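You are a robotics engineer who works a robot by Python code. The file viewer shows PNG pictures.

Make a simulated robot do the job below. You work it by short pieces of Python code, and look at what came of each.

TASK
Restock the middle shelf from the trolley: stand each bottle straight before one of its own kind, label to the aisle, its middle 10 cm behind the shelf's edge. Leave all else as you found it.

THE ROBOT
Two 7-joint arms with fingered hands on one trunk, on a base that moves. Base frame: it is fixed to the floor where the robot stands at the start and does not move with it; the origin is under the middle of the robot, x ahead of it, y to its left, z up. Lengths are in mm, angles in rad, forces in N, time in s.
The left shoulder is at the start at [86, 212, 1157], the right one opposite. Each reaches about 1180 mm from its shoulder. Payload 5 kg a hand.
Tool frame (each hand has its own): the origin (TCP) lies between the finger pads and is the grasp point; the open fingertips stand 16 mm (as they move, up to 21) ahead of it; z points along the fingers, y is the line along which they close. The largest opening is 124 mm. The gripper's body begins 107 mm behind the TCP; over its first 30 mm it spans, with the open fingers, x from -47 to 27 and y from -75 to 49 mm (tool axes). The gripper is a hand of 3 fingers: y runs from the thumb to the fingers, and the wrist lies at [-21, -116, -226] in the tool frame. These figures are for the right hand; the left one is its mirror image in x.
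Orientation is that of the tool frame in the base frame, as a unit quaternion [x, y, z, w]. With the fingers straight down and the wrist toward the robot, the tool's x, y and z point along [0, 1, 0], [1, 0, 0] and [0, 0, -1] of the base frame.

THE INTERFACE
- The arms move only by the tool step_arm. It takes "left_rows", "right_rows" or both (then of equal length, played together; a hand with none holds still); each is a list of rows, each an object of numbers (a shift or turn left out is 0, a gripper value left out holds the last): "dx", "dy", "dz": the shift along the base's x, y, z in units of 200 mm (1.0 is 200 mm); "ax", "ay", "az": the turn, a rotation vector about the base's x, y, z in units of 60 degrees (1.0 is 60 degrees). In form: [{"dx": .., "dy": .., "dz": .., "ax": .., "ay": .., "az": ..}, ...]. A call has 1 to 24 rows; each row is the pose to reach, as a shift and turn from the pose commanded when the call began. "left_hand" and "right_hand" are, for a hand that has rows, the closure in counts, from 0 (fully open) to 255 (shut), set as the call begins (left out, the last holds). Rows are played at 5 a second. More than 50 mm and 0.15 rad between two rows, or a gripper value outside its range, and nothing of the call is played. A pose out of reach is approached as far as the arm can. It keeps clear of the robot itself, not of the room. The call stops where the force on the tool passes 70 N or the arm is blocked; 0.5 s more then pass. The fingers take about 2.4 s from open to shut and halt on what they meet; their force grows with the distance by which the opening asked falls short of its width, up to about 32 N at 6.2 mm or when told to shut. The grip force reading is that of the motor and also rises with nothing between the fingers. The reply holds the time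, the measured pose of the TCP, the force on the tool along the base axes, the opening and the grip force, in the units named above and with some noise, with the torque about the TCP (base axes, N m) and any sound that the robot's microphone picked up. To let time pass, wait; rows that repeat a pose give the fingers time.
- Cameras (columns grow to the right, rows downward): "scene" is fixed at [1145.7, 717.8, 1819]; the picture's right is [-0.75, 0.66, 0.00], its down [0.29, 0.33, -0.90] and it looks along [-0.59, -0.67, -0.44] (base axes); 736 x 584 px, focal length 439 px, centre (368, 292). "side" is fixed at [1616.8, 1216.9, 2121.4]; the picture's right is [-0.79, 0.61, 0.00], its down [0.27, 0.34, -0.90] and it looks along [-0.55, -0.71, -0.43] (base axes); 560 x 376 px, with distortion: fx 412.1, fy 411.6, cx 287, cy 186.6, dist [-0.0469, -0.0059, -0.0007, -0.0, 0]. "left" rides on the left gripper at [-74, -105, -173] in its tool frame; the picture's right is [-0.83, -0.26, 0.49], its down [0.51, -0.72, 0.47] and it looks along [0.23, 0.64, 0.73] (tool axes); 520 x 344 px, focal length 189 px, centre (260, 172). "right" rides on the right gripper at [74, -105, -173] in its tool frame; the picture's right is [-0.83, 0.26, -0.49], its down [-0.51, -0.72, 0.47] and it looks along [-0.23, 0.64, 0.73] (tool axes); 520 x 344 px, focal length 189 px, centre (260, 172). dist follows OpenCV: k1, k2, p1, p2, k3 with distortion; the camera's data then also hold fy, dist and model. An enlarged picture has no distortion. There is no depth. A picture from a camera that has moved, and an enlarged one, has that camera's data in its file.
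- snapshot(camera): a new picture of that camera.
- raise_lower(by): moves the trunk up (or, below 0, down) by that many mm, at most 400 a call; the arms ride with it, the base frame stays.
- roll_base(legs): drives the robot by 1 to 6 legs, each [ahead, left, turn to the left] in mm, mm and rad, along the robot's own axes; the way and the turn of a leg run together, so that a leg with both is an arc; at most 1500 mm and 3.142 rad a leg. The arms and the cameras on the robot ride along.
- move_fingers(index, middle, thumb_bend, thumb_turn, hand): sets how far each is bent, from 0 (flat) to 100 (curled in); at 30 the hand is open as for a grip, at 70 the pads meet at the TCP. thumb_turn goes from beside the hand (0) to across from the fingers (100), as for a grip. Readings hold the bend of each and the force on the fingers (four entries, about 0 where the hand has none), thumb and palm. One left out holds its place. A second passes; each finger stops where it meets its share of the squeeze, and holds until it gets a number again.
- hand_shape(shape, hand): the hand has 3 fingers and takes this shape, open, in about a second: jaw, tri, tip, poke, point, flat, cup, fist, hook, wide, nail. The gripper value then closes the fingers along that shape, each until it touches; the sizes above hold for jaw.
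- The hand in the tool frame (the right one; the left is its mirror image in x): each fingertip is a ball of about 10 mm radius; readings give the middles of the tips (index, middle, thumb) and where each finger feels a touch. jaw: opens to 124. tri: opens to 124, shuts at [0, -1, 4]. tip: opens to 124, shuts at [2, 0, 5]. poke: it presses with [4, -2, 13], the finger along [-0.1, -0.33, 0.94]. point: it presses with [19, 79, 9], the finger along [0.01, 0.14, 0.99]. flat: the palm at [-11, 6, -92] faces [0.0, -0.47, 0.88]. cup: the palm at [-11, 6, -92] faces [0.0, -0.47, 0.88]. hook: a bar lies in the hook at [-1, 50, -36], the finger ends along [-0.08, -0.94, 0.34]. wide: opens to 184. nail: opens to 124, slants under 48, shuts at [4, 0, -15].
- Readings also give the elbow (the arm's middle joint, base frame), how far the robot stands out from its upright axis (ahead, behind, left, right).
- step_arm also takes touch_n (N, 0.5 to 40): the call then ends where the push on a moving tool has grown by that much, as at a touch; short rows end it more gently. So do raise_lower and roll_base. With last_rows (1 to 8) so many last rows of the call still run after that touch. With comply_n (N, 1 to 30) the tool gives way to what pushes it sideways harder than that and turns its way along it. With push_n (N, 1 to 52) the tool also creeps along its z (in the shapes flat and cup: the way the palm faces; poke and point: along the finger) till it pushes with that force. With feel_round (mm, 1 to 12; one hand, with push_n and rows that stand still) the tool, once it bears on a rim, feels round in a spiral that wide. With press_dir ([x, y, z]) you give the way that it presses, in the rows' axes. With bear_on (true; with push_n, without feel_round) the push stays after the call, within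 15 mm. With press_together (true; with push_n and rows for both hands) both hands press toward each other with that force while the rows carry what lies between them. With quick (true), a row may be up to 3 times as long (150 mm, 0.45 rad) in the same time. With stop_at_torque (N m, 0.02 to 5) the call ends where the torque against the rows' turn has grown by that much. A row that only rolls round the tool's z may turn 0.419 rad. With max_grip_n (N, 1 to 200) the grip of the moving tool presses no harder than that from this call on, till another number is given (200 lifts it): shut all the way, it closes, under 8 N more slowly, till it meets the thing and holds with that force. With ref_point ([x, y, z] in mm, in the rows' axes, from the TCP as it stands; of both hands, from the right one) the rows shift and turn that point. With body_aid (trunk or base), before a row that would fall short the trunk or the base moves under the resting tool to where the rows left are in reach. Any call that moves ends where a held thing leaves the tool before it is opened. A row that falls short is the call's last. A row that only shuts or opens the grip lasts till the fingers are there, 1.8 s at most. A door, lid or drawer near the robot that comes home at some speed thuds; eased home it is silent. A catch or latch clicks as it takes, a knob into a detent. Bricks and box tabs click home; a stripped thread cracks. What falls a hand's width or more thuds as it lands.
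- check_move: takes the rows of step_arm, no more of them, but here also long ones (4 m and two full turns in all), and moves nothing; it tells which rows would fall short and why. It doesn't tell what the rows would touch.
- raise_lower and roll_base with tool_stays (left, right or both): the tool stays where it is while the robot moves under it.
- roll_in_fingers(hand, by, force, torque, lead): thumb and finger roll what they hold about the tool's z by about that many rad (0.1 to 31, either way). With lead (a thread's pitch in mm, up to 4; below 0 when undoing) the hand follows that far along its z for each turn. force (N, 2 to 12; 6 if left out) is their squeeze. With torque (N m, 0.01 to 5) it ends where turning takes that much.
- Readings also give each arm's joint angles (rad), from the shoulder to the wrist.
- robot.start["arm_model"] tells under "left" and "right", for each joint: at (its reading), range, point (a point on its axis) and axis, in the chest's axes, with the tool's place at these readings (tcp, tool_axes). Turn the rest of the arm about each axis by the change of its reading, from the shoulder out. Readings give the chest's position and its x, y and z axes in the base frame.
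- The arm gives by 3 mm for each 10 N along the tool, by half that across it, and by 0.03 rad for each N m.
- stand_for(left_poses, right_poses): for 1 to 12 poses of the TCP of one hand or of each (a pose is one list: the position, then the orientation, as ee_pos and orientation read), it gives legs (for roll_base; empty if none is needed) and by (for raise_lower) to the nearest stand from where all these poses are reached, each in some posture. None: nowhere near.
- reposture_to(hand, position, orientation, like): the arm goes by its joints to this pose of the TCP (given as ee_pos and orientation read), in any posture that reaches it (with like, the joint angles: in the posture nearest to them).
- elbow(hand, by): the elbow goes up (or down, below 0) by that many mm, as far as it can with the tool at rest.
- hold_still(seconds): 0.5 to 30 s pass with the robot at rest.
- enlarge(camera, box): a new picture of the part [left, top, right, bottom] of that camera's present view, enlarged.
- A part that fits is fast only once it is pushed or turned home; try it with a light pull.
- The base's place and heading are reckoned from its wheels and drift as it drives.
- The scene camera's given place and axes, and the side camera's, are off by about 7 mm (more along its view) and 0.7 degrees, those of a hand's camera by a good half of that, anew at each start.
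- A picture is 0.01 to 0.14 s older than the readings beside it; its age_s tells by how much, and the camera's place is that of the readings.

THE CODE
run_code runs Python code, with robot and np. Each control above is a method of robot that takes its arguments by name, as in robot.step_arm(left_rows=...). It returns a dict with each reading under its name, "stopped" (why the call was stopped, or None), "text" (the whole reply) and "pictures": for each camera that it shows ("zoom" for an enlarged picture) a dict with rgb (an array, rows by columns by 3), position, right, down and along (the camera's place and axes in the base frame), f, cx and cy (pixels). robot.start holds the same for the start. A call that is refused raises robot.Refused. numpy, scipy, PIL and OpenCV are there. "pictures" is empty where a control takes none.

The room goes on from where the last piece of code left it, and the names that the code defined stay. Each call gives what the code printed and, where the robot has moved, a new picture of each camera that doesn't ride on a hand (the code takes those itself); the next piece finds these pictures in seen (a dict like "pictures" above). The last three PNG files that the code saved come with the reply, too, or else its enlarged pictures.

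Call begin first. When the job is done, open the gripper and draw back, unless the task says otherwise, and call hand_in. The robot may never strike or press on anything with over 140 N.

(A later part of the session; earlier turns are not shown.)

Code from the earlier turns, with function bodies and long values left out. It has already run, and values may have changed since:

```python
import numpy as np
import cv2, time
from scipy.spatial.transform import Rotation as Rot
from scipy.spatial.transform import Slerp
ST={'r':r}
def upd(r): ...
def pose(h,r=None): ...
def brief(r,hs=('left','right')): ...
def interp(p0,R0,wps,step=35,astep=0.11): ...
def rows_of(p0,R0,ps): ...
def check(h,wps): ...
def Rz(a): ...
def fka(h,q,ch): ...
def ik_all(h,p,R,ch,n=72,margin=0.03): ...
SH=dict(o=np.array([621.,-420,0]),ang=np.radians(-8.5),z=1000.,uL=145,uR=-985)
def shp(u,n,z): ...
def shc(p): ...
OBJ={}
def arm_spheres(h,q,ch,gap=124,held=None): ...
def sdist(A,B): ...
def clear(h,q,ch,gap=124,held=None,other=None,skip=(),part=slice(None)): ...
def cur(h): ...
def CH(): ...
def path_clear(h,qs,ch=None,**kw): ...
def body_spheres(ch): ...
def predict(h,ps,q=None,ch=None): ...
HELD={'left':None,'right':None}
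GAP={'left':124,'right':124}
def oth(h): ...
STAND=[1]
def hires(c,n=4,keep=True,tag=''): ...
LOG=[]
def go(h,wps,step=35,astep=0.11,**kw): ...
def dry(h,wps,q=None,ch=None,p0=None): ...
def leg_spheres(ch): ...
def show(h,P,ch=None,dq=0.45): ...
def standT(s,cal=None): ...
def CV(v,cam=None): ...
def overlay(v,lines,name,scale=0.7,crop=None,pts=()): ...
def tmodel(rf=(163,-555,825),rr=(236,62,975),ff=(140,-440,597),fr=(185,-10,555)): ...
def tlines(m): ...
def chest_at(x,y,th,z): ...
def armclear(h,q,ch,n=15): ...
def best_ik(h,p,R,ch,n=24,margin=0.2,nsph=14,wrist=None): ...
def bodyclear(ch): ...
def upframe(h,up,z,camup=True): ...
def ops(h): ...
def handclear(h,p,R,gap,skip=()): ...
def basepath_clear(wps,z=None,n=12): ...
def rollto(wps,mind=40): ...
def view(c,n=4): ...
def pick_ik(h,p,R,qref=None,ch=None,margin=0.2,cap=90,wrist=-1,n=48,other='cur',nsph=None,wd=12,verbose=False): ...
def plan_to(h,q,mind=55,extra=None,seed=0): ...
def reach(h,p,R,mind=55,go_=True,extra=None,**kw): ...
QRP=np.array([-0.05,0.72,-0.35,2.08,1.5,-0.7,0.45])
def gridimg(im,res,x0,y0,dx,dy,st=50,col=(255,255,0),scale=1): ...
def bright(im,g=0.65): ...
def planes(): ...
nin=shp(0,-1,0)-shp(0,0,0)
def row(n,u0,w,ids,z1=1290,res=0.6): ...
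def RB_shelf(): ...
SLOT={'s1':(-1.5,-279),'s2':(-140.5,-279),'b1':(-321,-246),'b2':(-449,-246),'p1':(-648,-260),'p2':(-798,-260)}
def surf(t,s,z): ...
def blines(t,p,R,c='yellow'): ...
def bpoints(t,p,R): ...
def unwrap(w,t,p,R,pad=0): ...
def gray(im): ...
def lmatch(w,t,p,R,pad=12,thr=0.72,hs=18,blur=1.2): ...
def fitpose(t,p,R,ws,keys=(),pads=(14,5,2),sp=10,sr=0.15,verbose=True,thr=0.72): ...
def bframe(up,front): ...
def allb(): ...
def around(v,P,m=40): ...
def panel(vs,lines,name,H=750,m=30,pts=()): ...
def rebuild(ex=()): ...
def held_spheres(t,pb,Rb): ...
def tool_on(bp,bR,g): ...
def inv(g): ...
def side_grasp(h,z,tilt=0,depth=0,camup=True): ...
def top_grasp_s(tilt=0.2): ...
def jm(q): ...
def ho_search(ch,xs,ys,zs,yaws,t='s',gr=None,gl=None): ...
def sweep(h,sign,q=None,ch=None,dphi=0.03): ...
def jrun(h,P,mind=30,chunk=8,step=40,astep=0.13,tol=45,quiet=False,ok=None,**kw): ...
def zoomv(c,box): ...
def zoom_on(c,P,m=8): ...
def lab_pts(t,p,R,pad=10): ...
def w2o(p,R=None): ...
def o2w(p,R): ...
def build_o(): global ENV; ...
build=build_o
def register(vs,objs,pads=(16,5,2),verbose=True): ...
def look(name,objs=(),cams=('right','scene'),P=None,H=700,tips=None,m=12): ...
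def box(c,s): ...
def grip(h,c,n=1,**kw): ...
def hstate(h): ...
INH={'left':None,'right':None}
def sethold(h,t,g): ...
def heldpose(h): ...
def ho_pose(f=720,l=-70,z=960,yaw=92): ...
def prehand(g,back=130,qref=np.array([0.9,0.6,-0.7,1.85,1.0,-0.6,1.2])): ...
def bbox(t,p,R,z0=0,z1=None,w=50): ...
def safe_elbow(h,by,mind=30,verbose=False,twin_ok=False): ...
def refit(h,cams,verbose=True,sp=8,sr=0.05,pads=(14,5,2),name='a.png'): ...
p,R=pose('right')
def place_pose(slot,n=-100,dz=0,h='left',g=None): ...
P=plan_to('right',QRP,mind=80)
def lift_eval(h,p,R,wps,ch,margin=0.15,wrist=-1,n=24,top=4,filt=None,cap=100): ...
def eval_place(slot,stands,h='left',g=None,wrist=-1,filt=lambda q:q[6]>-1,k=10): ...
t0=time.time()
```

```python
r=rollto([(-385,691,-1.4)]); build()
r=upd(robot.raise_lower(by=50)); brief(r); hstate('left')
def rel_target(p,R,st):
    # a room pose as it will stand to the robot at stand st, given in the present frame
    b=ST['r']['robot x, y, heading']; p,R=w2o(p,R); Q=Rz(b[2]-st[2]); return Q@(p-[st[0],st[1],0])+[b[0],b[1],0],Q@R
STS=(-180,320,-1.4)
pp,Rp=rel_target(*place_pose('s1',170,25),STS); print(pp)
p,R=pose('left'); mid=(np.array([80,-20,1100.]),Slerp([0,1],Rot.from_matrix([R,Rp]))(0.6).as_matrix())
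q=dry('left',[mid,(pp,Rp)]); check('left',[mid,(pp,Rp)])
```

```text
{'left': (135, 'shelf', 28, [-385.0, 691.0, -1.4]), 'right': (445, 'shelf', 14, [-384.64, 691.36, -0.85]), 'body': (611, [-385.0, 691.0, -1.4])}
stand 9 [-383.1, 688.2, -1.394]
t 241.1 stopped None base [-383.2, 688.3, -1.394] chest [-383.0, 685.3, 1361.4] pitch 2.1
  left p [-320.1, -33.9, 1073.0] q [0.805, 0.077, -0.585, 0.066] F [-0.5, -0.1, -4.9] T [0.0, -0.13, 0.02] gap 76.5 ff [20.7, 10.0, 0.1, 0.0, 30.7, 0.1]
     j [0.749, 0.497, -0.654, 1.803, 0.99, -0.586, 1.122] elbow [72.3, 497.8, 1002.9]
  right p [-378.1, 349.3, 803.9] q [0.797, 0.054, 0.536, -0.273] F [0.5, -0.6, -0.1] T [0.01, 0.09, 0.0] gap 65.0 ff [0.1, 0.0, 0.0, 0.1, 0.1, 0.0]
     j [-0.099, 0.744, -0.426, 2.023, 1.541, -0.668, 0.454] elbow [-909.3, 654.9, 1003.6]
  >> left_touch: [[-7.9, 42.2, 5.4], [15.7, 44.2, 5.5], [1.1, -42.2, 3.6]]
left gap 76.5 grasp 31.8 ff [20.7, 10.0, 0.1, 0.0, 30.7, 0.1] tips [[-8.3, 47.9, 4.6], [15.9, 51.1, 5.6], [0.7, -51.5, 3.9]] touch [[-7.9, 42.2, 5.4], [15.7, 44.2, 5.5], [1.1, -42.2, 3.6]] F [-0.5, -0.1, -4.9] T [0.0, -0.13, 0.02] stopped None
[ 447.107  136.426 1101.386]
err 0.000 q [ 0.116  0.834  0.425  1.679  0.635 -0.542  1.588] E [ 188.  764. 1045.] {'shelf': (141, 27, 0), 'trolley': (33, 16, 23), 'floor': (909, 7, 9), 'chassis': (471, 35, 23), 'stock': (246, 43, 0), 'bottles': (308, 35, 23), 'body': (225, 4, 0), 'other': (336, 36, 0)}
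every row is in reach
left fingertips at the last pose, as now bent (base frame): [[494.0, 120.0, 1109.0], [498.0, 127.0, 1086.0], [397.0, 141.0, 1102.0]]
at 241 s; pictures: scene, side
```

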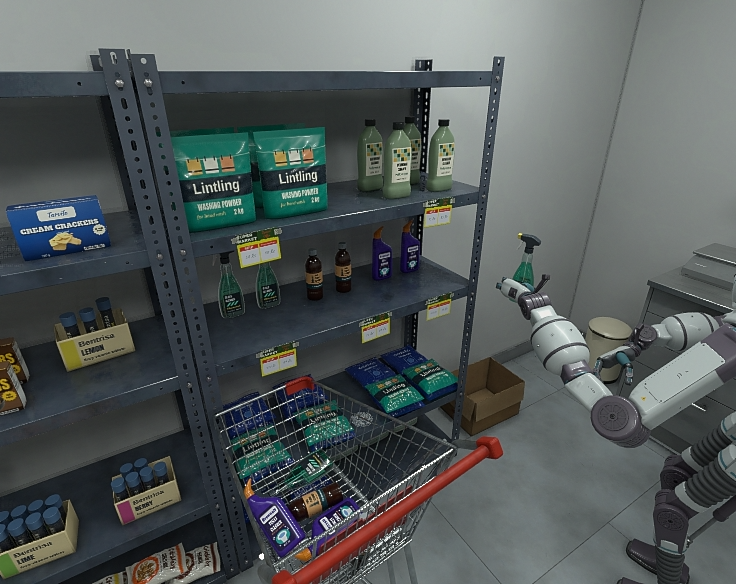

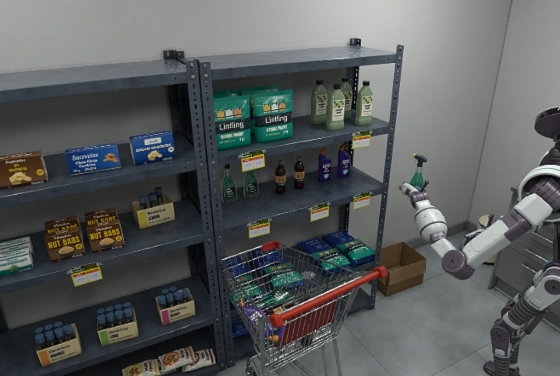

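```python
def elbow_to(h,qt,tol=45,mind=45,tries=8):
    Et=fka(h,qt,CH())['E']
    for i in range(tries):
        E=np.array(ST['r'][h+'_elbow']); d=np.linalg.norm(E-Et); print('  elbow',E.round(),'off %.0f'%d)
        if d<tol: return True
        by=Et[2]-E[2]+[0,12,-12,20,-20,6,-6,16][i]
        if abs(by)<11: by=11*np.sign(by+1e-6)
        if not safe_elbow(h,by,mind=mind,twin_ok=True): print('  refused'); return False
    return False
def chest_rel(st):
    b=ST['r']['robot x, y, heading']; c,C=CH(); Q=Rz(st[2]-b[2]); return Q@(c-[b[0],b[1],0])+[st[0],st[1],0],Q@C
ch=chest_rel(STS); pz,Rz_=w2o(*place_pose('s1')); p2,_=w2o(*place_pose('s1',170,25))
b=lift_eval('left',pz,Rz_,[(p2,Rz_)],ch,n=72,top=12,filt=lambda q:q[6]>-1); print(b)
qpre=b[3]; k=fka('left',qpre,CH()); print(k['p'],k['E'],clear('left',qpre,CH(),GAP['left'],HELD['left'],oth('left')))
p,R=pose('left'); Rm=Slerp([0,1],Rot.from_matrix([R,k['R']]))(0.7).as_matrix()
for pm in ([100,50,1100],[150,-20,1100],[250,100,1150]):
    qs,e=predict('left',interp(k['p'],k['R'],[(np.array(pm,float),Rm)]),qpre); print(pm,e,qs[-1],fka('left',qs[-1],CH())['E'].round(),path_clear('left',qs,gap=GAP['left'],held=HELD['left'],other=oth('left')))
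```

```text
(np.float64(97.48388258115568), np.float64(0.4264463891669057), array([ 1.128,  0.033,  1.018,  1.16 ,  0.268, -0.732,  0.356]), array([ 0.899,  0.088,  1.159,  1.679,  0.471, -1.215,  0.373]))
[ 447.104  136.429 1101.388] [-43.107 409.879 999.657] {'shelf': (476, 36), 'trolley': (33, 16), 'floor': (915, 7), 'chassis': (471, 35), 'stock': (540, 45), 'bottles': (308, 35), 'body': (189, 4), 'other': (290, 7)}
[100, 50, 1100] 3.9767969912434885e-06 [ 0.767 -0.392  0.918  2.059  0.441 -1.345  0.338] [-280.  423.  983.] {'shelf': (322, 35, 10), 'trolley': (45, 16, 0), 'floor': (893, 7, 5), 'chassis': (473, 35, 0), 'stock': (389, 43, 10), 'bottles': (324, 35, 0), 'body': (82, 4, 10), 'other': (106, 7, 10)}
[150, -20, 1100] 3.97821046656744e-06 [ 0.866 -0.285  0.913  1.836  0.42  -1.257  0.333] [-224.  388. 1000.] {'shelf': (262, 35, 9), 'trolley': (47, 15, 0), 'floor': (907, 7, 3), 'chassis': (473, 35, 0), 'stock': (332, 43, 9), 'bottles': (324, 35, 0), 'body': (115, 4, 9), 'other': (150, 7, 9)}
[250, 100, 1150] 4.237174469931799e-06 [ 0.86  -0.074  1.021  1.933  0.561 -1.523  0.403] [-123.  403.  986.] {'shelf': (398, 43, 5), 'trolley': (49, 16, 0), 'floor': (901, 7, 5), 'chassis': (481, 35, 0), 'stock': (452, 43, 5), 'bottles': (332, 35, 0), 'body': (155, 4, 5), 'other': (218, 7, 5)}
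at 241 s; pictures: none, as the robot has not moved
```

```python
pm=np.array([250,130,1150.]); qs,e=predict('left',interp(k['p'],k['R'],[(pm,Rm)]),qpre); qm=qs[-1]; print(qm,fka('left',qm,CH())['E'])
r=go('left',[(pm,Rm)],step=28,astep=0.08,chunk=12); hstate('left')
print(elbow_to('left',qm,tol=70)); brief(ST['r'],('left',))
print(basepath_clear([STS]))
```

```text
[ 0.835 -0.067  1.049  1.982  0.596 -1.569  0.411] [-120.605  413.582  977.938]
pred err 0.000 q [-0.038  0.946  0.384  1.982  0.864 -0.533  1.545] E [ 212.  806. 1088.] {'shelf': (147, 27, 0), 'trolley': (154, 17, 21), 'floor': (915, 7, 0), 'chassis': (555, 35, 21), 'stock': (251, 43, 0), 'bottles': (469, 35, 21), 'body': (225, 4, 0), 'other': (329, 36, 0)}
t 246.3 stopped None base [-383.2, 688.2, -1.394] chest [-383.4, 686.3, 1362.4] pitch 2.2
  left p [249.7, 129.3, 1151.6] q [0.701, 0.397, -0.516, 0.291] F [-0.6, 0.1, -5.3] T [0.04, -0.06, -0.02] gap 77.0 ff [19.6, 10.2, 0.1, 0.1, 29.9, 0.0]
     j [-0.019, 0.934, 0.382, 1.979, 0.883, -0.553, 1.517] elbow [210.3, 800.7, 1079.3]
  >> left_touch: [[-7.3, 41.7, 4.8], [16.6, 43.6, 5.2], [0.3, -42.9, 3.8]]
left gap 77.0 grasp 31.9 ff [19.6, 10.2, 0.1, 0.1, 29.9, 0.0] tips [[-8.3, 47.9, 4.6], [15.9, 51.1, 5.6], [0.7, -51.5, 3.9]] touch [[-7.3, 41.7, 4.8], [16.6, 43.6, 5.2], [0.3, -42.9, 3.8]] F [-0.6, 0.1, -5.3] T [0.04, -0.06, -0.02] stopped None
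  elbow [ 210.  801. 1079.] off 519
  elbow [-126.  404.  988.] off 15
True
t 249.7 stopped None base [-383.2, 688.2, -1.394] chest [-383.5, 686.7, 1362.6] pitch 2.1
  left p [249.9, 129.7, 1151.1] q [0.7, 0.397, -0.516, 0.293] F [-0.5, -0.1, -4.7] T [0.05, -0.03, 0.01] gap 76.9 ff [18.8, 10.5, 0.0, 0.0, 29.3, 0.1]
     j [0.86, -0.079, 1.068, 1.979, 0.574, -1.587, 0.387] elbow [-125.6, 403.8, 987.7]
  >> left_touch: [[-7.6, 43.3, 5.1], [16.3, 43.2, 4.8], [0.6, -42.6, 3.8]]
{'left': (98, 'shelf', 43, [-180.0, 320.0, -1.4]), 'right': (127, 'shelf', 19, [-180.0, 320.0, -1.4]), 'body': (329, [-180.0, 320.0, -1.4])}
at 250 s; pictures: scene, side
```

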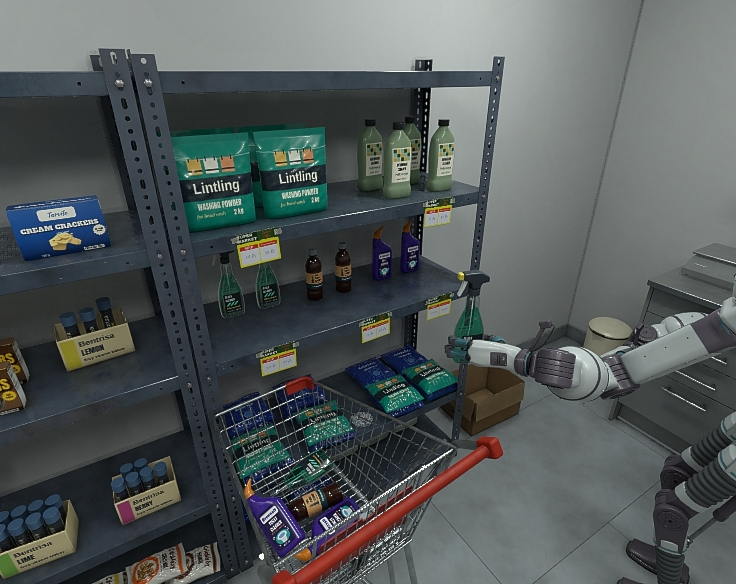

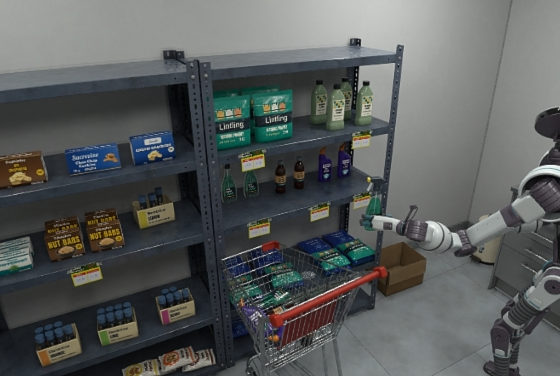

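```python
r=rollto([(STS[0],STS[1],ST['r']['robot x, y, heading'][2])]); build(); hstate('left')
STOCK=[(k[0],shp(*SLOT[k],SH['z']),RB_shelf()) for k in SLOT]
pp,Rp=w2o(*place_pose('s2',170,60)); r=go('left',[(pp,Rp)],step=22,astep=0.07)
v=hires('left',3,keep=False); register([v],STOCK,pads=(30,8,2))
overlay(CV(v),[l for o in STOCK+[heldpose('left')] for l in blines(*o)],'a.png',1.0)
```

```text
{'left': (103, 'shelf', 43, [-180.0, 320.0, -1.39]), 'right': (128, 'shelf', 19, [-180.0, 320.0, -1.39]), 'body': (328, [-180.0, 320.0, -1.39])}
stand 10 [-176.7, 317.0, -1.4]
left gap 76.9 grasp 32.3 ff [18.8, 10.4, 0.0, 0.0, 29.3, 0.1] tips [[-8.3, 47.9, 4.6], [15.9, 51.1, 5.6], [0.3, -49.7, 3.9]] touch [[-6.9, 42.6, 5.2], [17.3, 43.4, 4.9], [0.7, -42.9, 3.7]] F [-0.2, -0.7, -5.9] T [0.02, -0.01, 0.04] stopped None
pred err 0.000 q [ 0.854 -0.163  1.124  2.065  0.38  -1.341  0.444] E [ 41.  29. 985.] {'shelf': (104, 43, 0), 'trolley': (165, 12, 0), 'floor': (899, 7, 2), 'chassis': (506, 7, 0), 'stock': (166, 43, 0), 'bottles': (411, 12, 0), 'body': (137, 4, 5), 'other': (185, 7, 5)}
t 254.7 stopped None base [-176.7, 316.9, -1.4] chest [-176.9, 313.3, 1361.9] pitch 2.1
  left p [508.0, -211.3, 1137.5] q [0.619, 0.515, -0.457, 0.377] F [1.2, 0.8, -5.5] T [0.03, 0.0, -0.01] gap 76.9 ff [18.7, 10.4, 0.0, 0.1, 29.2, 0.2]
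     j [0.707, -0.08, 0.99, 2.072, 0.424, -1.274, 0.62] elbow [66.5, 90.4, 943.8]
  >> left_touch: [[-7.0, 43.3, 5.5], [17.3, 43.4, 5.3], [1.7, -42.7, 4.3]]
stand 10 [ 3.122 -1.088  3.045] dz -0.5 shift at objects [ 3.2 11.   0. ] [(190, 0.26), (196, 0.43), (124, 0.19)]
at 255 s; pictures: scene, side, a.png
```

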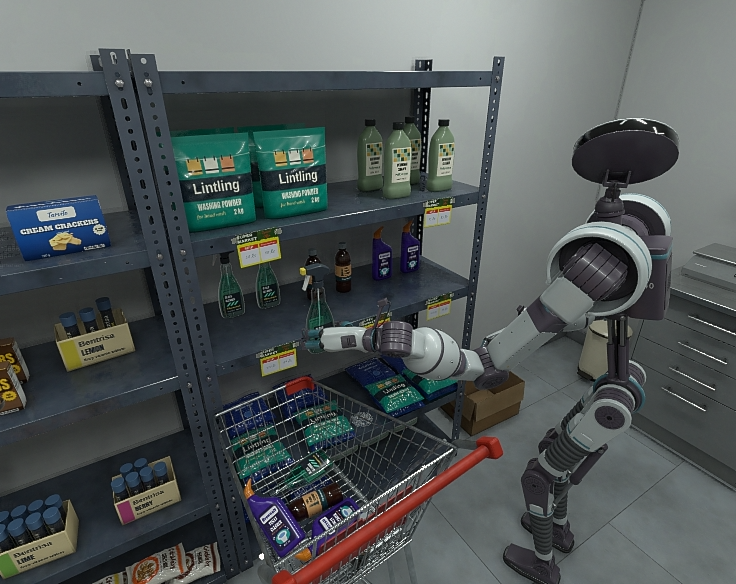

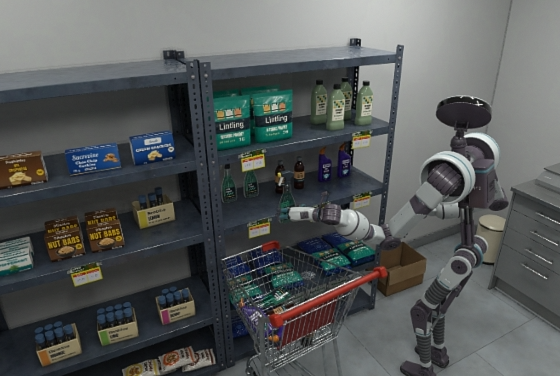

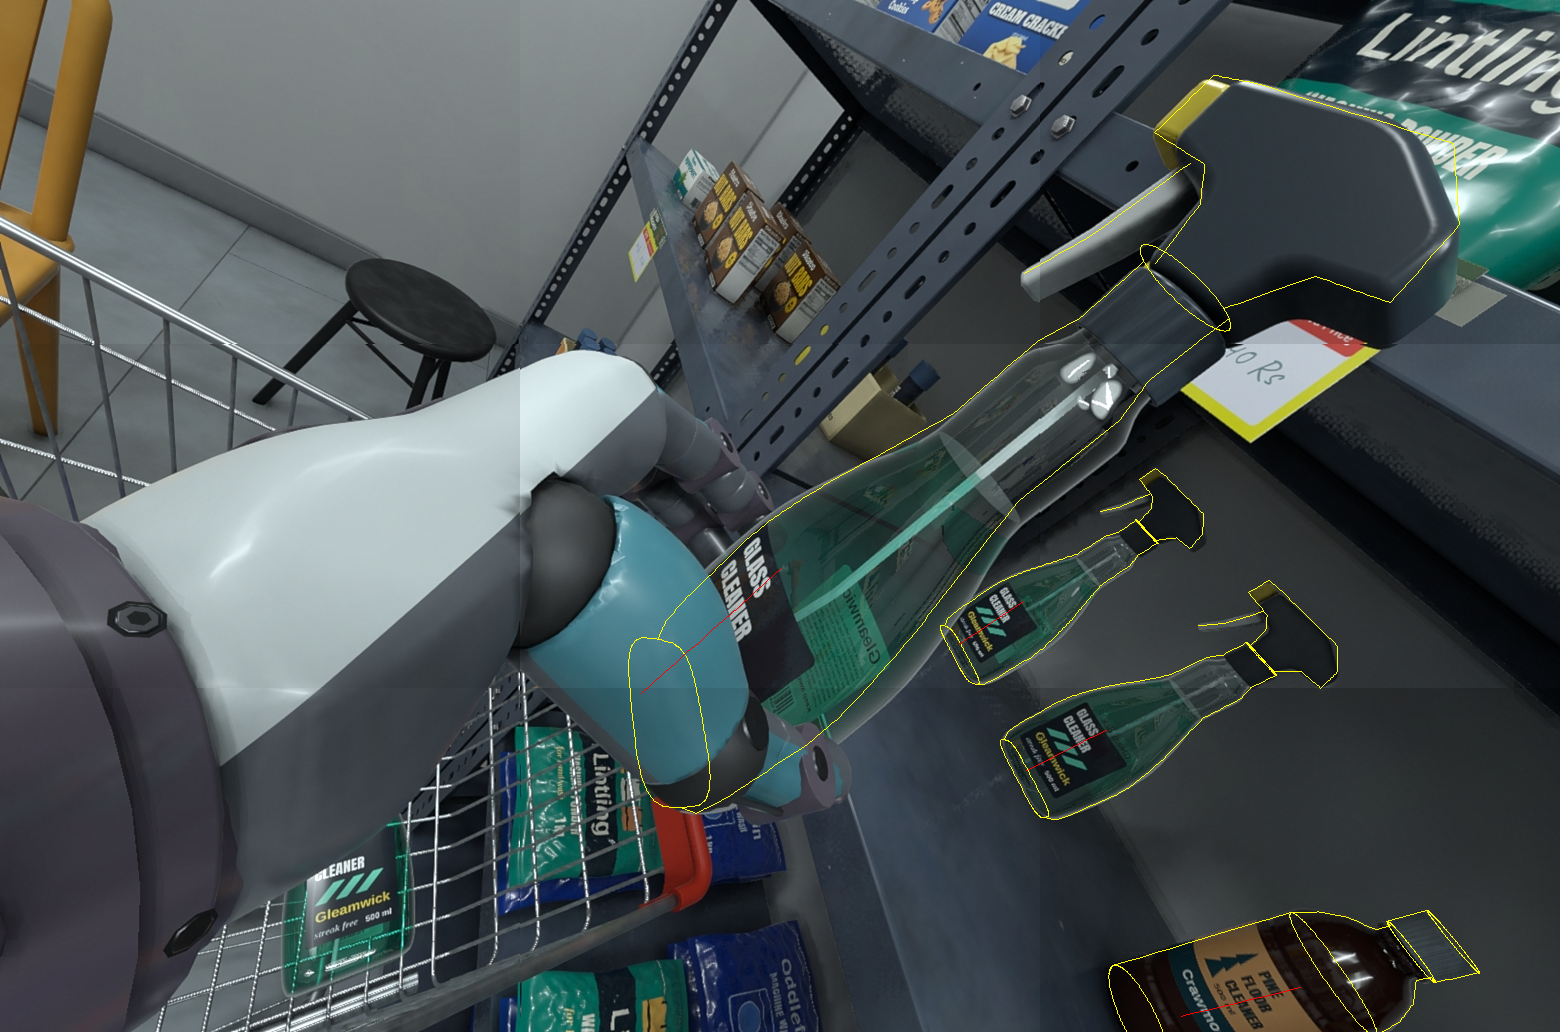

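```python
pp,Rp=w2o(*place_pose('s1',110,14)); r=go('left',[(pp,Rp)],step=22,astep=0.07); hstate('left')
refit('left',['left','scene'],sp=4,sr=0.025,pads=(8,3,2))
hp=heldpose('left'); ws=look('a.png',[hp],cams=('left','scene'),P=bbox(*hp,w=50),H=700,m=3,tips=['left'])
print(shc(hp[1]),RB_shelf().T@hp[2])
```

```text
pred err 0.001 q [ 0.832  0.1    0.984  1.6    0.465 -1.042  0.507] E [162.  58. 984.] {'shelf': (84, 45, 7), 'trolley': (91, 11, 7), 'floor': (863, 7, 0), 'chassis': (443, 7, 7), 'stock': (180, 45, 7), 'bottles': (338, 35, 7), 'body': (140, 4, 0), 'other': (205, 7, 0)}
t 257.0 stopped None base [-176.8, 317.0, -1.4] chest [-176.9, 313.9, 1361.8] pitch 2.1
  left p [634.0, -306.0, 1088.9] q [0.619, 0.515, -0.456, 0.38] F [-0.1, 0.3, -5.9] T [0.07, -0.01, 0.0] gap 76.9 ff [18.6, 10.3, 0.0, 0.0, 28.9, 0.2]
     j [0.635, 0.267, 0.752, 1.592, 0.557, -0.899, 0.785] elbow [216.8, 147.1, 953.9]
  >> left_touch: [[-6.2, 42.8, 4.5], [17.7, 43.9, 4.6], [1.1, -42.9, 4.0]]
left gap 76.9 grasp 32.0 ff [18.6, 10.3, 0.0, 0.0, 28.9, 0.2] tips [[-8.3, 47.9, 4.6], [15.9, 51.1, 5.6], [0.3, -49.7, 3.9]] touch [[-6.2, 42.8, 4.5], [17.7, 43.9, 4.6], [1.1, -42.9, 4.0]] F [-0.1, 0.3, -5.9] T [0.07, -0.01, 0.0] stopped None
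s base [ 636.3 -307.1 1020.4] up [-0.001  0.02   1.   ] front [ 0.168  0.986 -0.02 ] n [(64, 0.11), (21, 0.25)] keys []
change [-4.4 -2.3 -1.1] [-1.1  0.2  0.2]
[  -2.929  105.871 1020.41 ] [[ 1.    -0.003  0.005]
 [ 0.003  1.    -0.02 ]
 [-0.005  0.02   1.   ]]
at 257 s; pictures: scene, side, a.png
```

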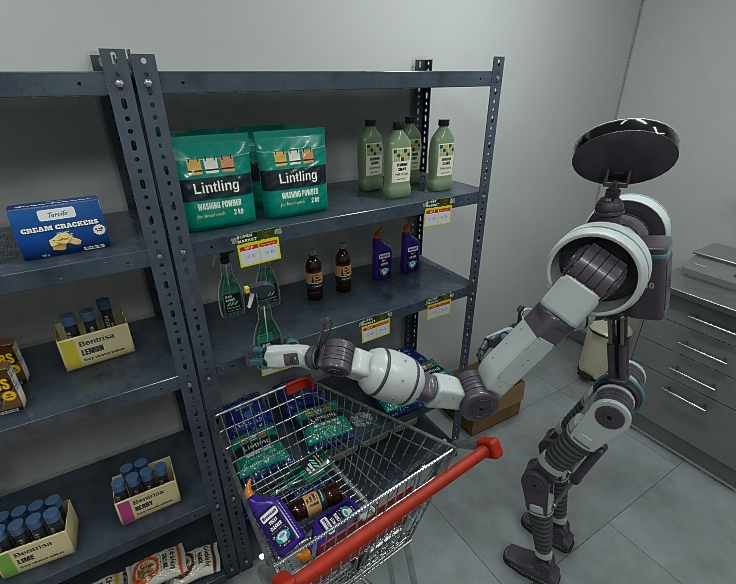

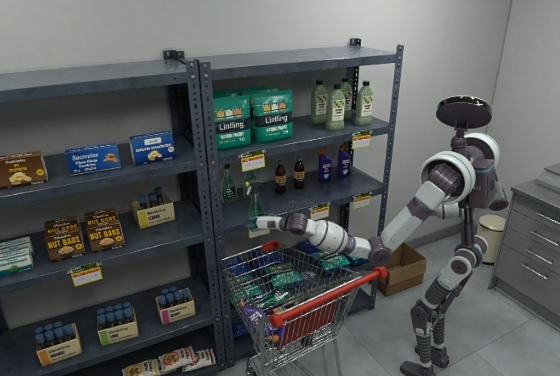

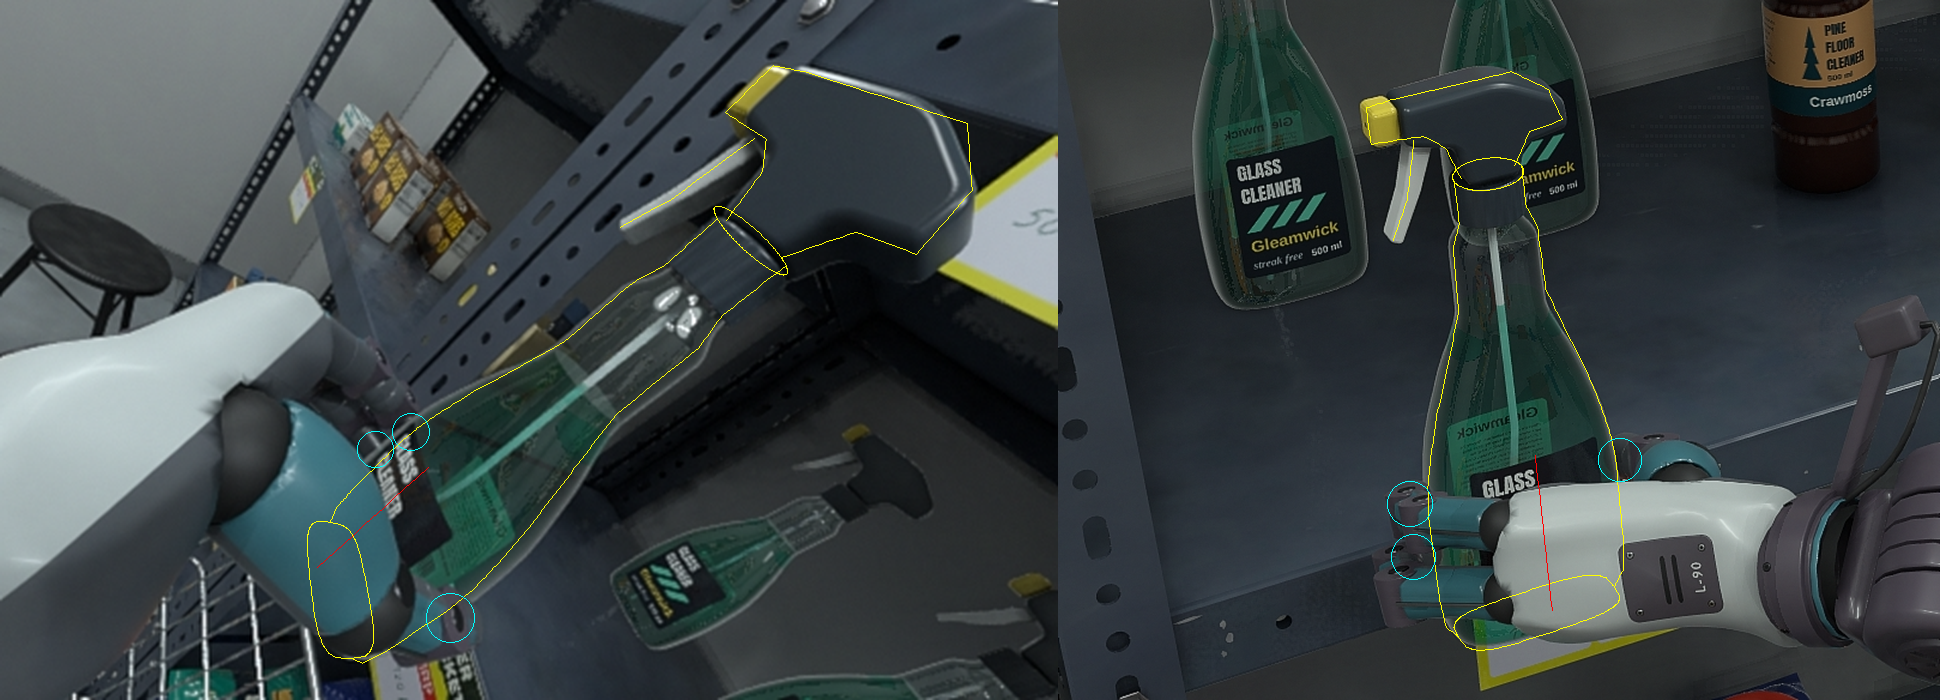

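```python
def clear(h,q,ch,gap=124,held=None,other=None,skip=(),part=None):
    A,k=arm_spheres(h,q,ch,gap,held); res={}; nh=0 if held is None else len(held); n0=len(A)-nh
    for n,t in ENV.items():
        if n in skip or n=='floor': continue
        d=t.query(A[:,:3])[0]-A[:,3]
        for pre,a,b in (('',0,14),('hand:',14,n0),('held:',n0,len(A))):
            if b>a: i=a+d[a:b].argmin(); res[pre+n]=(round(float(d[i])),int(i))
    d=sdist(A[4:],np.vstack([body_spheres(ch),leg_spheres(ch)])).min(1); res['body']=(round(float(d.min())),int(d.argmin()+4))
    if other is not None:
        d=sdist(A,other).min(1); res['other']=(round(float(d.min())),int(d.argmin()))
    return res
_pc=path_clear
def path_clear(h,qs,ch=None,**kw): return {k:v for k,v in _pc(h,qs,ch,**kw).items() if v[0]<150}
print(clear('left',cur('left'),CH(),GAP['left'],HELD['left']))
OKS={'held:shelf':-25,'hand:shelf':12}
pp,Rp=w2o(*place_pose('s1',40,10)); r=go('left',[(pp,Rp)],step=18,ok=OKS,mind=30)
print(shc(heldpose('left')[1]))
pp,Rp=w2o(*place_pose('s1',-100,10)); r=go('left',[(pp,Rp)],step=12,chunk=4,ok=OKS,mind=30,touch_n=4); hstate('left')
refit('left',['left','scene'],sp=3,sr=0.015,pads=(5,2))
hp=heldpose('left'); ws=look('a.png',[hp],cams=('left','scene'),P=bbox(*hp,w=70),H=700,m=3,tips=['left'])
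print(shc(hp[1]),RB_shelf().T@hp[2])
```

```text
{'shelf': (310, 13), 'hand:shelf': (115, 31), 'held:shelf': (83, 36), 'trolley': (56, 10), 'hand:trolley': (190, 14), 'held:trolley': (210, 35), 'chassis': (382, 7), 'hand:chassis': (556, 14), 'held:chassis': (628, 36), 'stock': (447, 13), 'hand:stock': (337, 27), 'held:stock': (183, 45), 'bottles': (302, 11), 'hand:bottles': (361, 14), 'held:bottles': (337, 35), 'body': (194, 4)}
pred err 0.000 q [ 0.735  0.251  0.687  1.479  0.46  -0.852  0.801] E [217. 107. 975.] {'hand:shelf': (64, 31, 3), 'held:shelf': (22, 45, 3), 'trolley': (62, 10, 0), 'held:stock': (135, 45, 3)}
t 258.2 stopped None base [-176.8, 316.9, -1.4] chest [-175.7, 312.5, 1362.1] pitch 2.1
  left p [623.1, -374.7, 1087.3] q [0.622, 0.518, -0.452, 0.374] F [-0.8, 0.3, -5.0] T [0.01, -0.04, 0.0] gap 76.9 ff [18.7, 10.3, 0.0, 0.1, 29.0, 0.1]
     j [0.735, 0.251, 0.686, 1.477, 0.463, -0.845, 0.803] elbow [213.8, 108.5, 973.9]
  >> left_touch: [[-6.8, 42.3, 5.2], [17.3, 44.6, 4.3], [0.9, -43.2, 4.1]]
[  -1.938   37.435 1018.781]
pred err 0.001 q [ 0.949  0.213  0.594  1.172  0.307 -0.671  0.818] E [ 213.   23. 1034.] {'shelf': (138, 13, 11), 'hand:shelf': (51, 31, 2), 'held:shelf': (4, 36, 2), 'trolley': (85, 10, 0), 'hand:stock': (144, 27, 11), 'held:stock': (107, 45, 6)}
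t 265.1 stopped None base [-176.7, 316.9, -1.4] chest [-175.6, 312.8, 1362.1] pitch 2.1
  left p [600.6, -509.5, 1088.2] q [0.622, 0.519, -0.452, 0.372] F [0.3, 0.0, -4.6] T [0.02, -0.01, 0.0] gap 75.5 ff [20.1, 10.1, 0.1, 0.0, 30.1, 0.0]
     j [0.951, 0.216, 0.592, 1.168, 0.309, -0.67, 0.822] elbow [212.7, 24.2, 1034.0]
  >> left_touch: [[-7.4, 42.8, 5.0], [17.3, 45.6, 4.9], [1.1, -42.9, 4.0]]
left gap 75.5 grasp 32.4 ff [20.1, 10.1, 0.1, 0.0, 30.1, 0.0] tips [[-8.1, 48.2, 4.5], [16.6, 50.6, 5.3], [0.3, -49.7, 3.9]] touch [[-7.4, 42.8, 5.0], [17.3, 45.6, 4.9], [1.1, -42.9, 4.0]] F [0.3, 0.0, -4.6] T [0.02, -0.01, 0.0] stopped None
s base [ 603.7 -509.6 1017.4] up [ 0.005 -0.008  1.   ] front [0.175 0.985 0.007] n [(65, 0.1), (5, 0.17)] keys []
change [ 0.6 -1.  -2.3] [ 0.5  0.1 -0.3]
[  -0.31   -99.271 1017.424] [[ 1.     0.004 -0.006]
 [-0.004  1.     0.007]
 [ 0.006 -0.007  1.   ]]
at 265 s; pictures: scene, side, a.png
```

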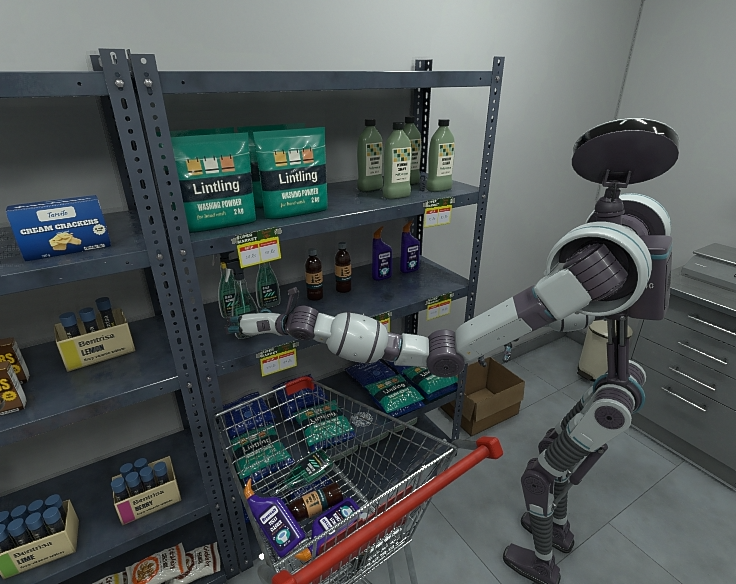

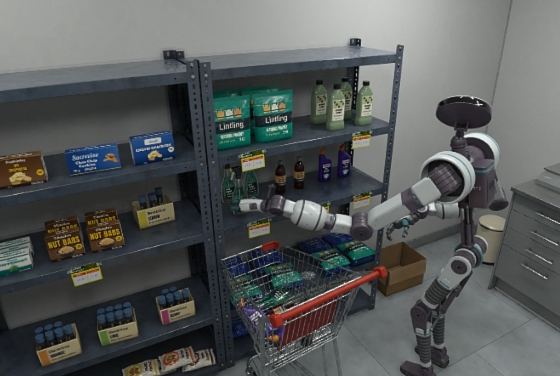

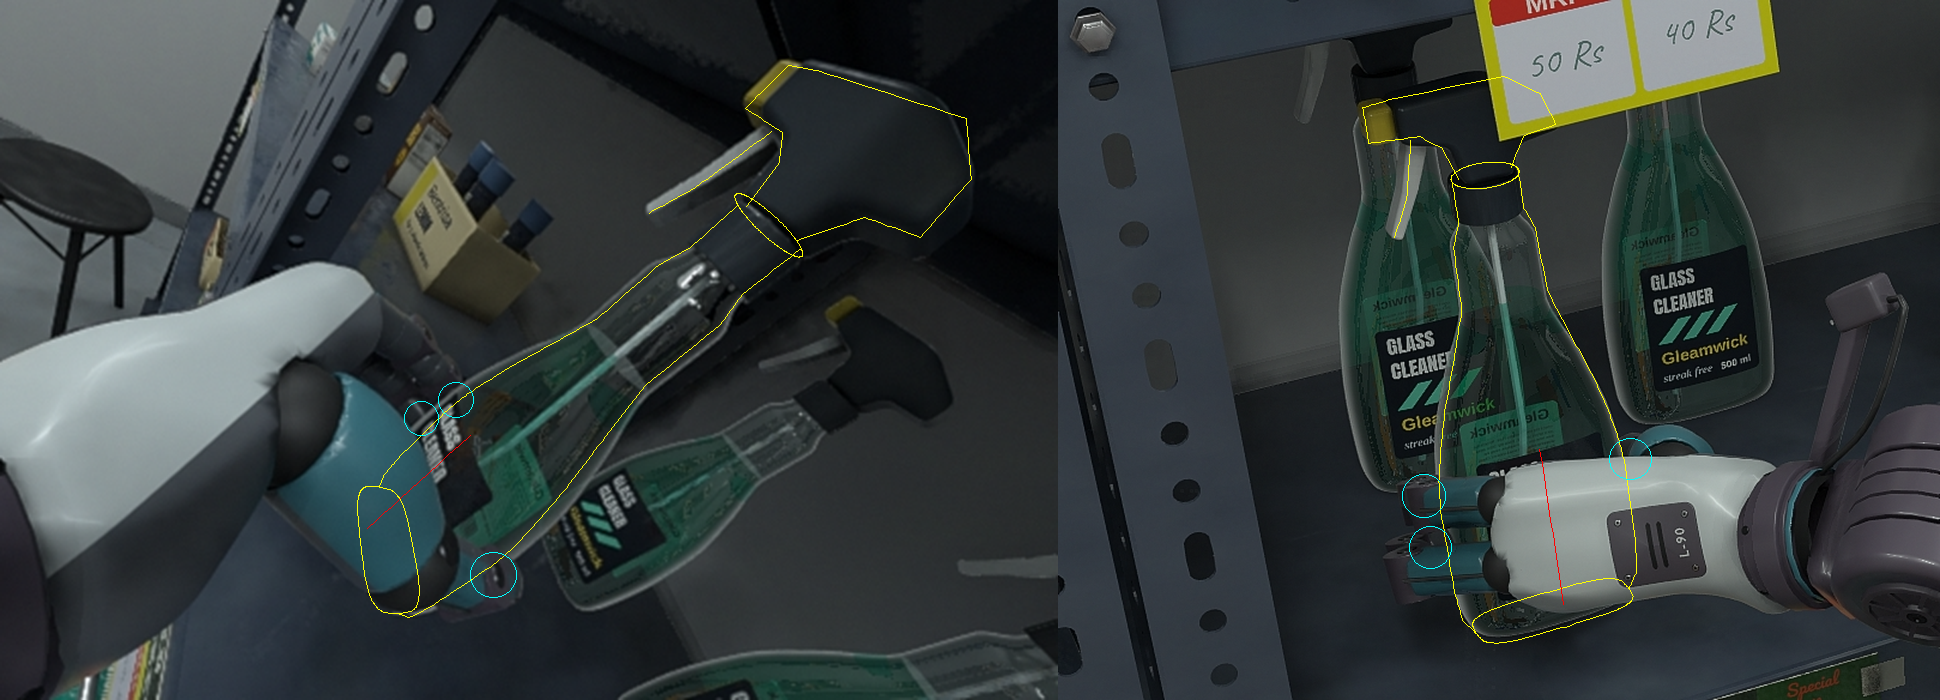

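```python
def setdown(h,slot):
    pp,Rp=w2o(*place_pose(slot,-100,4,h=h)); r=go(h,[(pp,Rp)],step=3,astep=0.02,ok=OKS,quiet=True,touch_n=4)
    p,R=pose(h)
    if not r['stopped']: r=go(h,[(p+[0,0,-11],R)],step=0.8,chunk=24,ok=OKS,quiet=True,touch_n=3.5)
    r=upd(robot.hold_still(seconds=0.8)); hp=heldpose(h); print('mean force',r[h+'_mean force'],'T',r[h+'_ft_torque'],'bottle',shc(hp[1]).round(1),'up',hp[2][:,2]); return r
OKS={'held:shelf':-30,'hand:shelf':12}
r=setdown('left','s1')
```

```text
t 268.6 stopped stopped in row 10 (left hand): the force on the tool changed by as much as was asked; the commanded pose now lies on the row's line, as far along as the tool got base [-176.7, 317.0, -1.4] chest [-177.7, 314.6, 1362.1] pitch 2.1
  left p [598.1, -507.7, 1078.7] q [0.624, 0.516, -0.45, 0.376] F [0.4, 0.7, -1.7] T [-0.01, -0.14, 0.01] gap 75.4 ff [20.5, 10.0, 0.1, 0.1, 30.4, 0.0]
     j [0.935, 0.216, 0.59, 1.161, 0.326, -0.644, 0.806] elbow [211.3, 28.3, 1030.5]
  >> left_touch: [[-7.6, 42.7, 5.0], [16.2, 45.1, 5.0], [0.0, -41.9, 4.1]]
Traceback (most recent call last):
  File "code77", line 8, in <module>
    r=setdown('left','s1')
  File "code77", line 5, in setdown
    if not r['stopped']: r=go(h,[(p+[0,0,-11],R)],step=0.8,chunk=24,ok=OKS,quiet=True,touch_n=3.5)
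                           ~~^^^^^^^^^^^^^^^^^^^^^^^^^^^^^^^^^^^^^^^^^^^^^^^^^^^^^^^^^^^^^^^^^^^^^
  File "code20", line 26, in go
    def go(h,wps,step=35,astep=0.11,**kw): return run(h,interp(*pose(h),wps,step,astep),**kw)
                                                  ~~~^^^^^^^^^^^^^^^^^^^^^^^^^^^^^^^^^^^^^^^^
  File "code20", line 20, in run
    raise RuntimeError('stopped: '+r['stopped'])
RuntimeError: stopped: stopped in row 10 (left hand): the force on the tool changed by as much as was asked; the commanded pose now lies on the row's line, as far along as the tool got
at 269 s; pictures: scene, side
```

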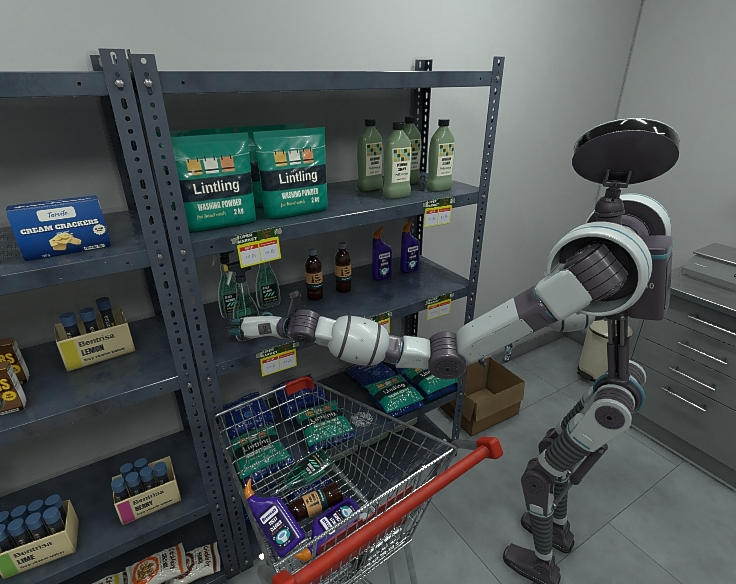

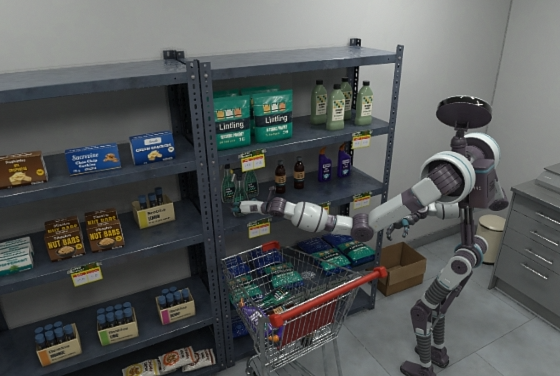

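```python
def run(h,ps,mind=25,ok=None,chunk=8,grip=None,quiet=False,**kw):
    ok=ok or {}; p0,R0=pose(h); first=True; r=ST['r']
    while ps:
        qs,e=predict(h,ps); pc=path_clear(h,qs,gap=GAP[h],held=HELD[h],other=oth(h))
        if first and not quiet: print('pred err %.3f'%e,'q',qs[-1],'E',fka(h,qs[-1],CH())['E'].round(),pc)
        bad=[n for n,(d,i,j) in pc.items() if d<ok.get(n,mind)]
        if e>0.02: bad.append('reach')
        if bad: brief(ST['r'],(h,)); raise RuntimeError('refused %s %s, rows left %d'%(bad,pc,len(ps)))
        first=False
        n=len(ps) if len(ps)<=chunk else min(chunk,(len(ps)+1)//2)
        c,ps=ps[:n],ps[n:]
        a={h+'_rows':rows_of(p0,R0,c)}
        if grip is not None: a[h+'_hand']=int(grip)
        qa=cur(h); r=upd(robot.step_arm(**a,**kw)); LOG.append((h,qa,qs[n-1],cur(h),CH(),c))
        if r['stopped']:
            if 'touch_n' in kw and 'as much as was asked' in r['stopped']: print('TOUCH at',r[h+'_ee_pos'],'F',r[h+'_force'],r['stopped'][:20],'of',n,'rows left',len(ps)); return r
            brief(r,(h,)); raise RuntimeError('stopped: '+r['stopped'])
        e=np.linalg.norm(pose(h)[0]-c[-1][0])
        if e>12 and 'push_n' not in kw: brief(r,(h,)); raise RuntimeError('OFF by %.1f'%e)
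        p0,R0=c[-1]
    if not quiet: brief(r,(h,))
    return r
PLACED={}
def cnt(gap): return int(np.clip(round(255*(1-gap/124)),0,255))
def release(h,slot,width,extra=22):
    r=grip(h,cnt(width-6),n=3); hstate(h); r=grip(h,cnt(width+extra),n=3); hstate(h)
    PLACED[slot]=heldpose(h); HELD[h]=None; INH[h]=None; GAP[h]=width+extra
def withdraw(h,d=150,up=25):
    p,R=pose(h); Q,t=standT(STAND[0]); o=-Q.T@nin
    r=go(h,[(p+o*35+[0,0,3],R)],step=8,ok=OKS,touch_n=2.5,quiet=True); assert not r['stopped']
    return go(h,[(p+o*d+[0,0,up],R)],step=20,chunk=4,ok=OKS,mind=30)
def verify(slot,cams=('left','scene')):
    t,p,R=PLACED[slot]; ws=[zoom_on(c,lab_pts(t,p,R,15),3) for c in cams]; p,R=fitpose(t,p,R,ws,sp=10,sr=0.05); PLACED[slot]=(t,p,R); c=shc(p+R[:,2]*100); M=RB_shelf().T@R
    print(slot,'lateral %.1f depth %.1f base z %.1f tilt %.1f yaw %.1f'%(c[0]-SLOT[slot][0],-c[1],p[2],np.degrees(np.arccos(R[2,2])),np.degrees(np.arctan2(M[1,0],M[0,0]))))
    OBJ['placed']=np.concatenate([bpoints(*b) for b in PLACED.values()]); build()
    look('a.png',[PLACED[slot]],cams=cams,P=bbox(t,p,R,w=70),H=600,m=3)
r=upd(robot.hold_still(seconds=0.6)); print(r['left_mean force'],shc(heldpose('left')[1]))
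release('left','s1',87); withdraw('left'); verify('s1')
```

```text
[0.34, 0.5, -1.98] [  -2.086  -98.246 1008.008]
left gap 81.4 grasp 1.1 ff [1.4, 1.3, 0.1, 0.0, 2.2, 0.0] tips [[-9.5, 51.3, 4.9], [15.7, 53.3, 4.8], [-1.8, -51.8, 3.1]] touch [[-8.7, 43.3, 5.1], [15.8, 45.4, 4.3], [-0.3, -41.9, 3.0]] F [0.9, -0.2, 2.6] T [-0.03, 0.0, -0.03] stopped None
left gap 107.6 grasp 0.0 ff [0.1, 0.0, 0.1, 0.0, 0.0, 0.1] tips [[-9.5, 64.7, 5.1], [15.6, 63.3, 5.3], [-0.6, -64.6, 3.1]] touch None F [0.4, 0.9, 0.3] T [0.0, -0.03, -0.01] stopped None
pred err 0.000 q [ 0.725  0.262  0.688  1.517  0.462 -0.881  0.82 ] E [221. 113. 974.] {'hand:shelf': (49, 31, 0), 'trolley': (82, 10, 5)}
t 277.1 stopped None base [-176.7, 317.0, -1.4] chest [-177.3, 315.2, 1361.4] pitch 2.1
  left p [626.2, -359.6, 1103.6] q [0.622, 0.518, -0.451, 0.376] F [-0.4, 0.4, 0.6] T [0.01, 0.01, 0.01] gap 107.6 ff [0.0, 0.0, 0.0, 0.0, 0.1, 0.0]
     j [0.724, 0.264, 0.689, 1.518, 0.461, -0.878, 0.822] elbow [218.9, 113.5, 974.3]
s base [ 603.2 -506.7 1009.6] up [-0.001  0.003  1.   ] front [ 0.171  0.985 -0.003] n [(194, 0.12), (178, 0.13)] keys []
s1 lateral 0.0 depth 96.2 base z 1009.6 tilt 0.2 yaw 0.0
at 277 s; pictures: scene, side, a.png
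```

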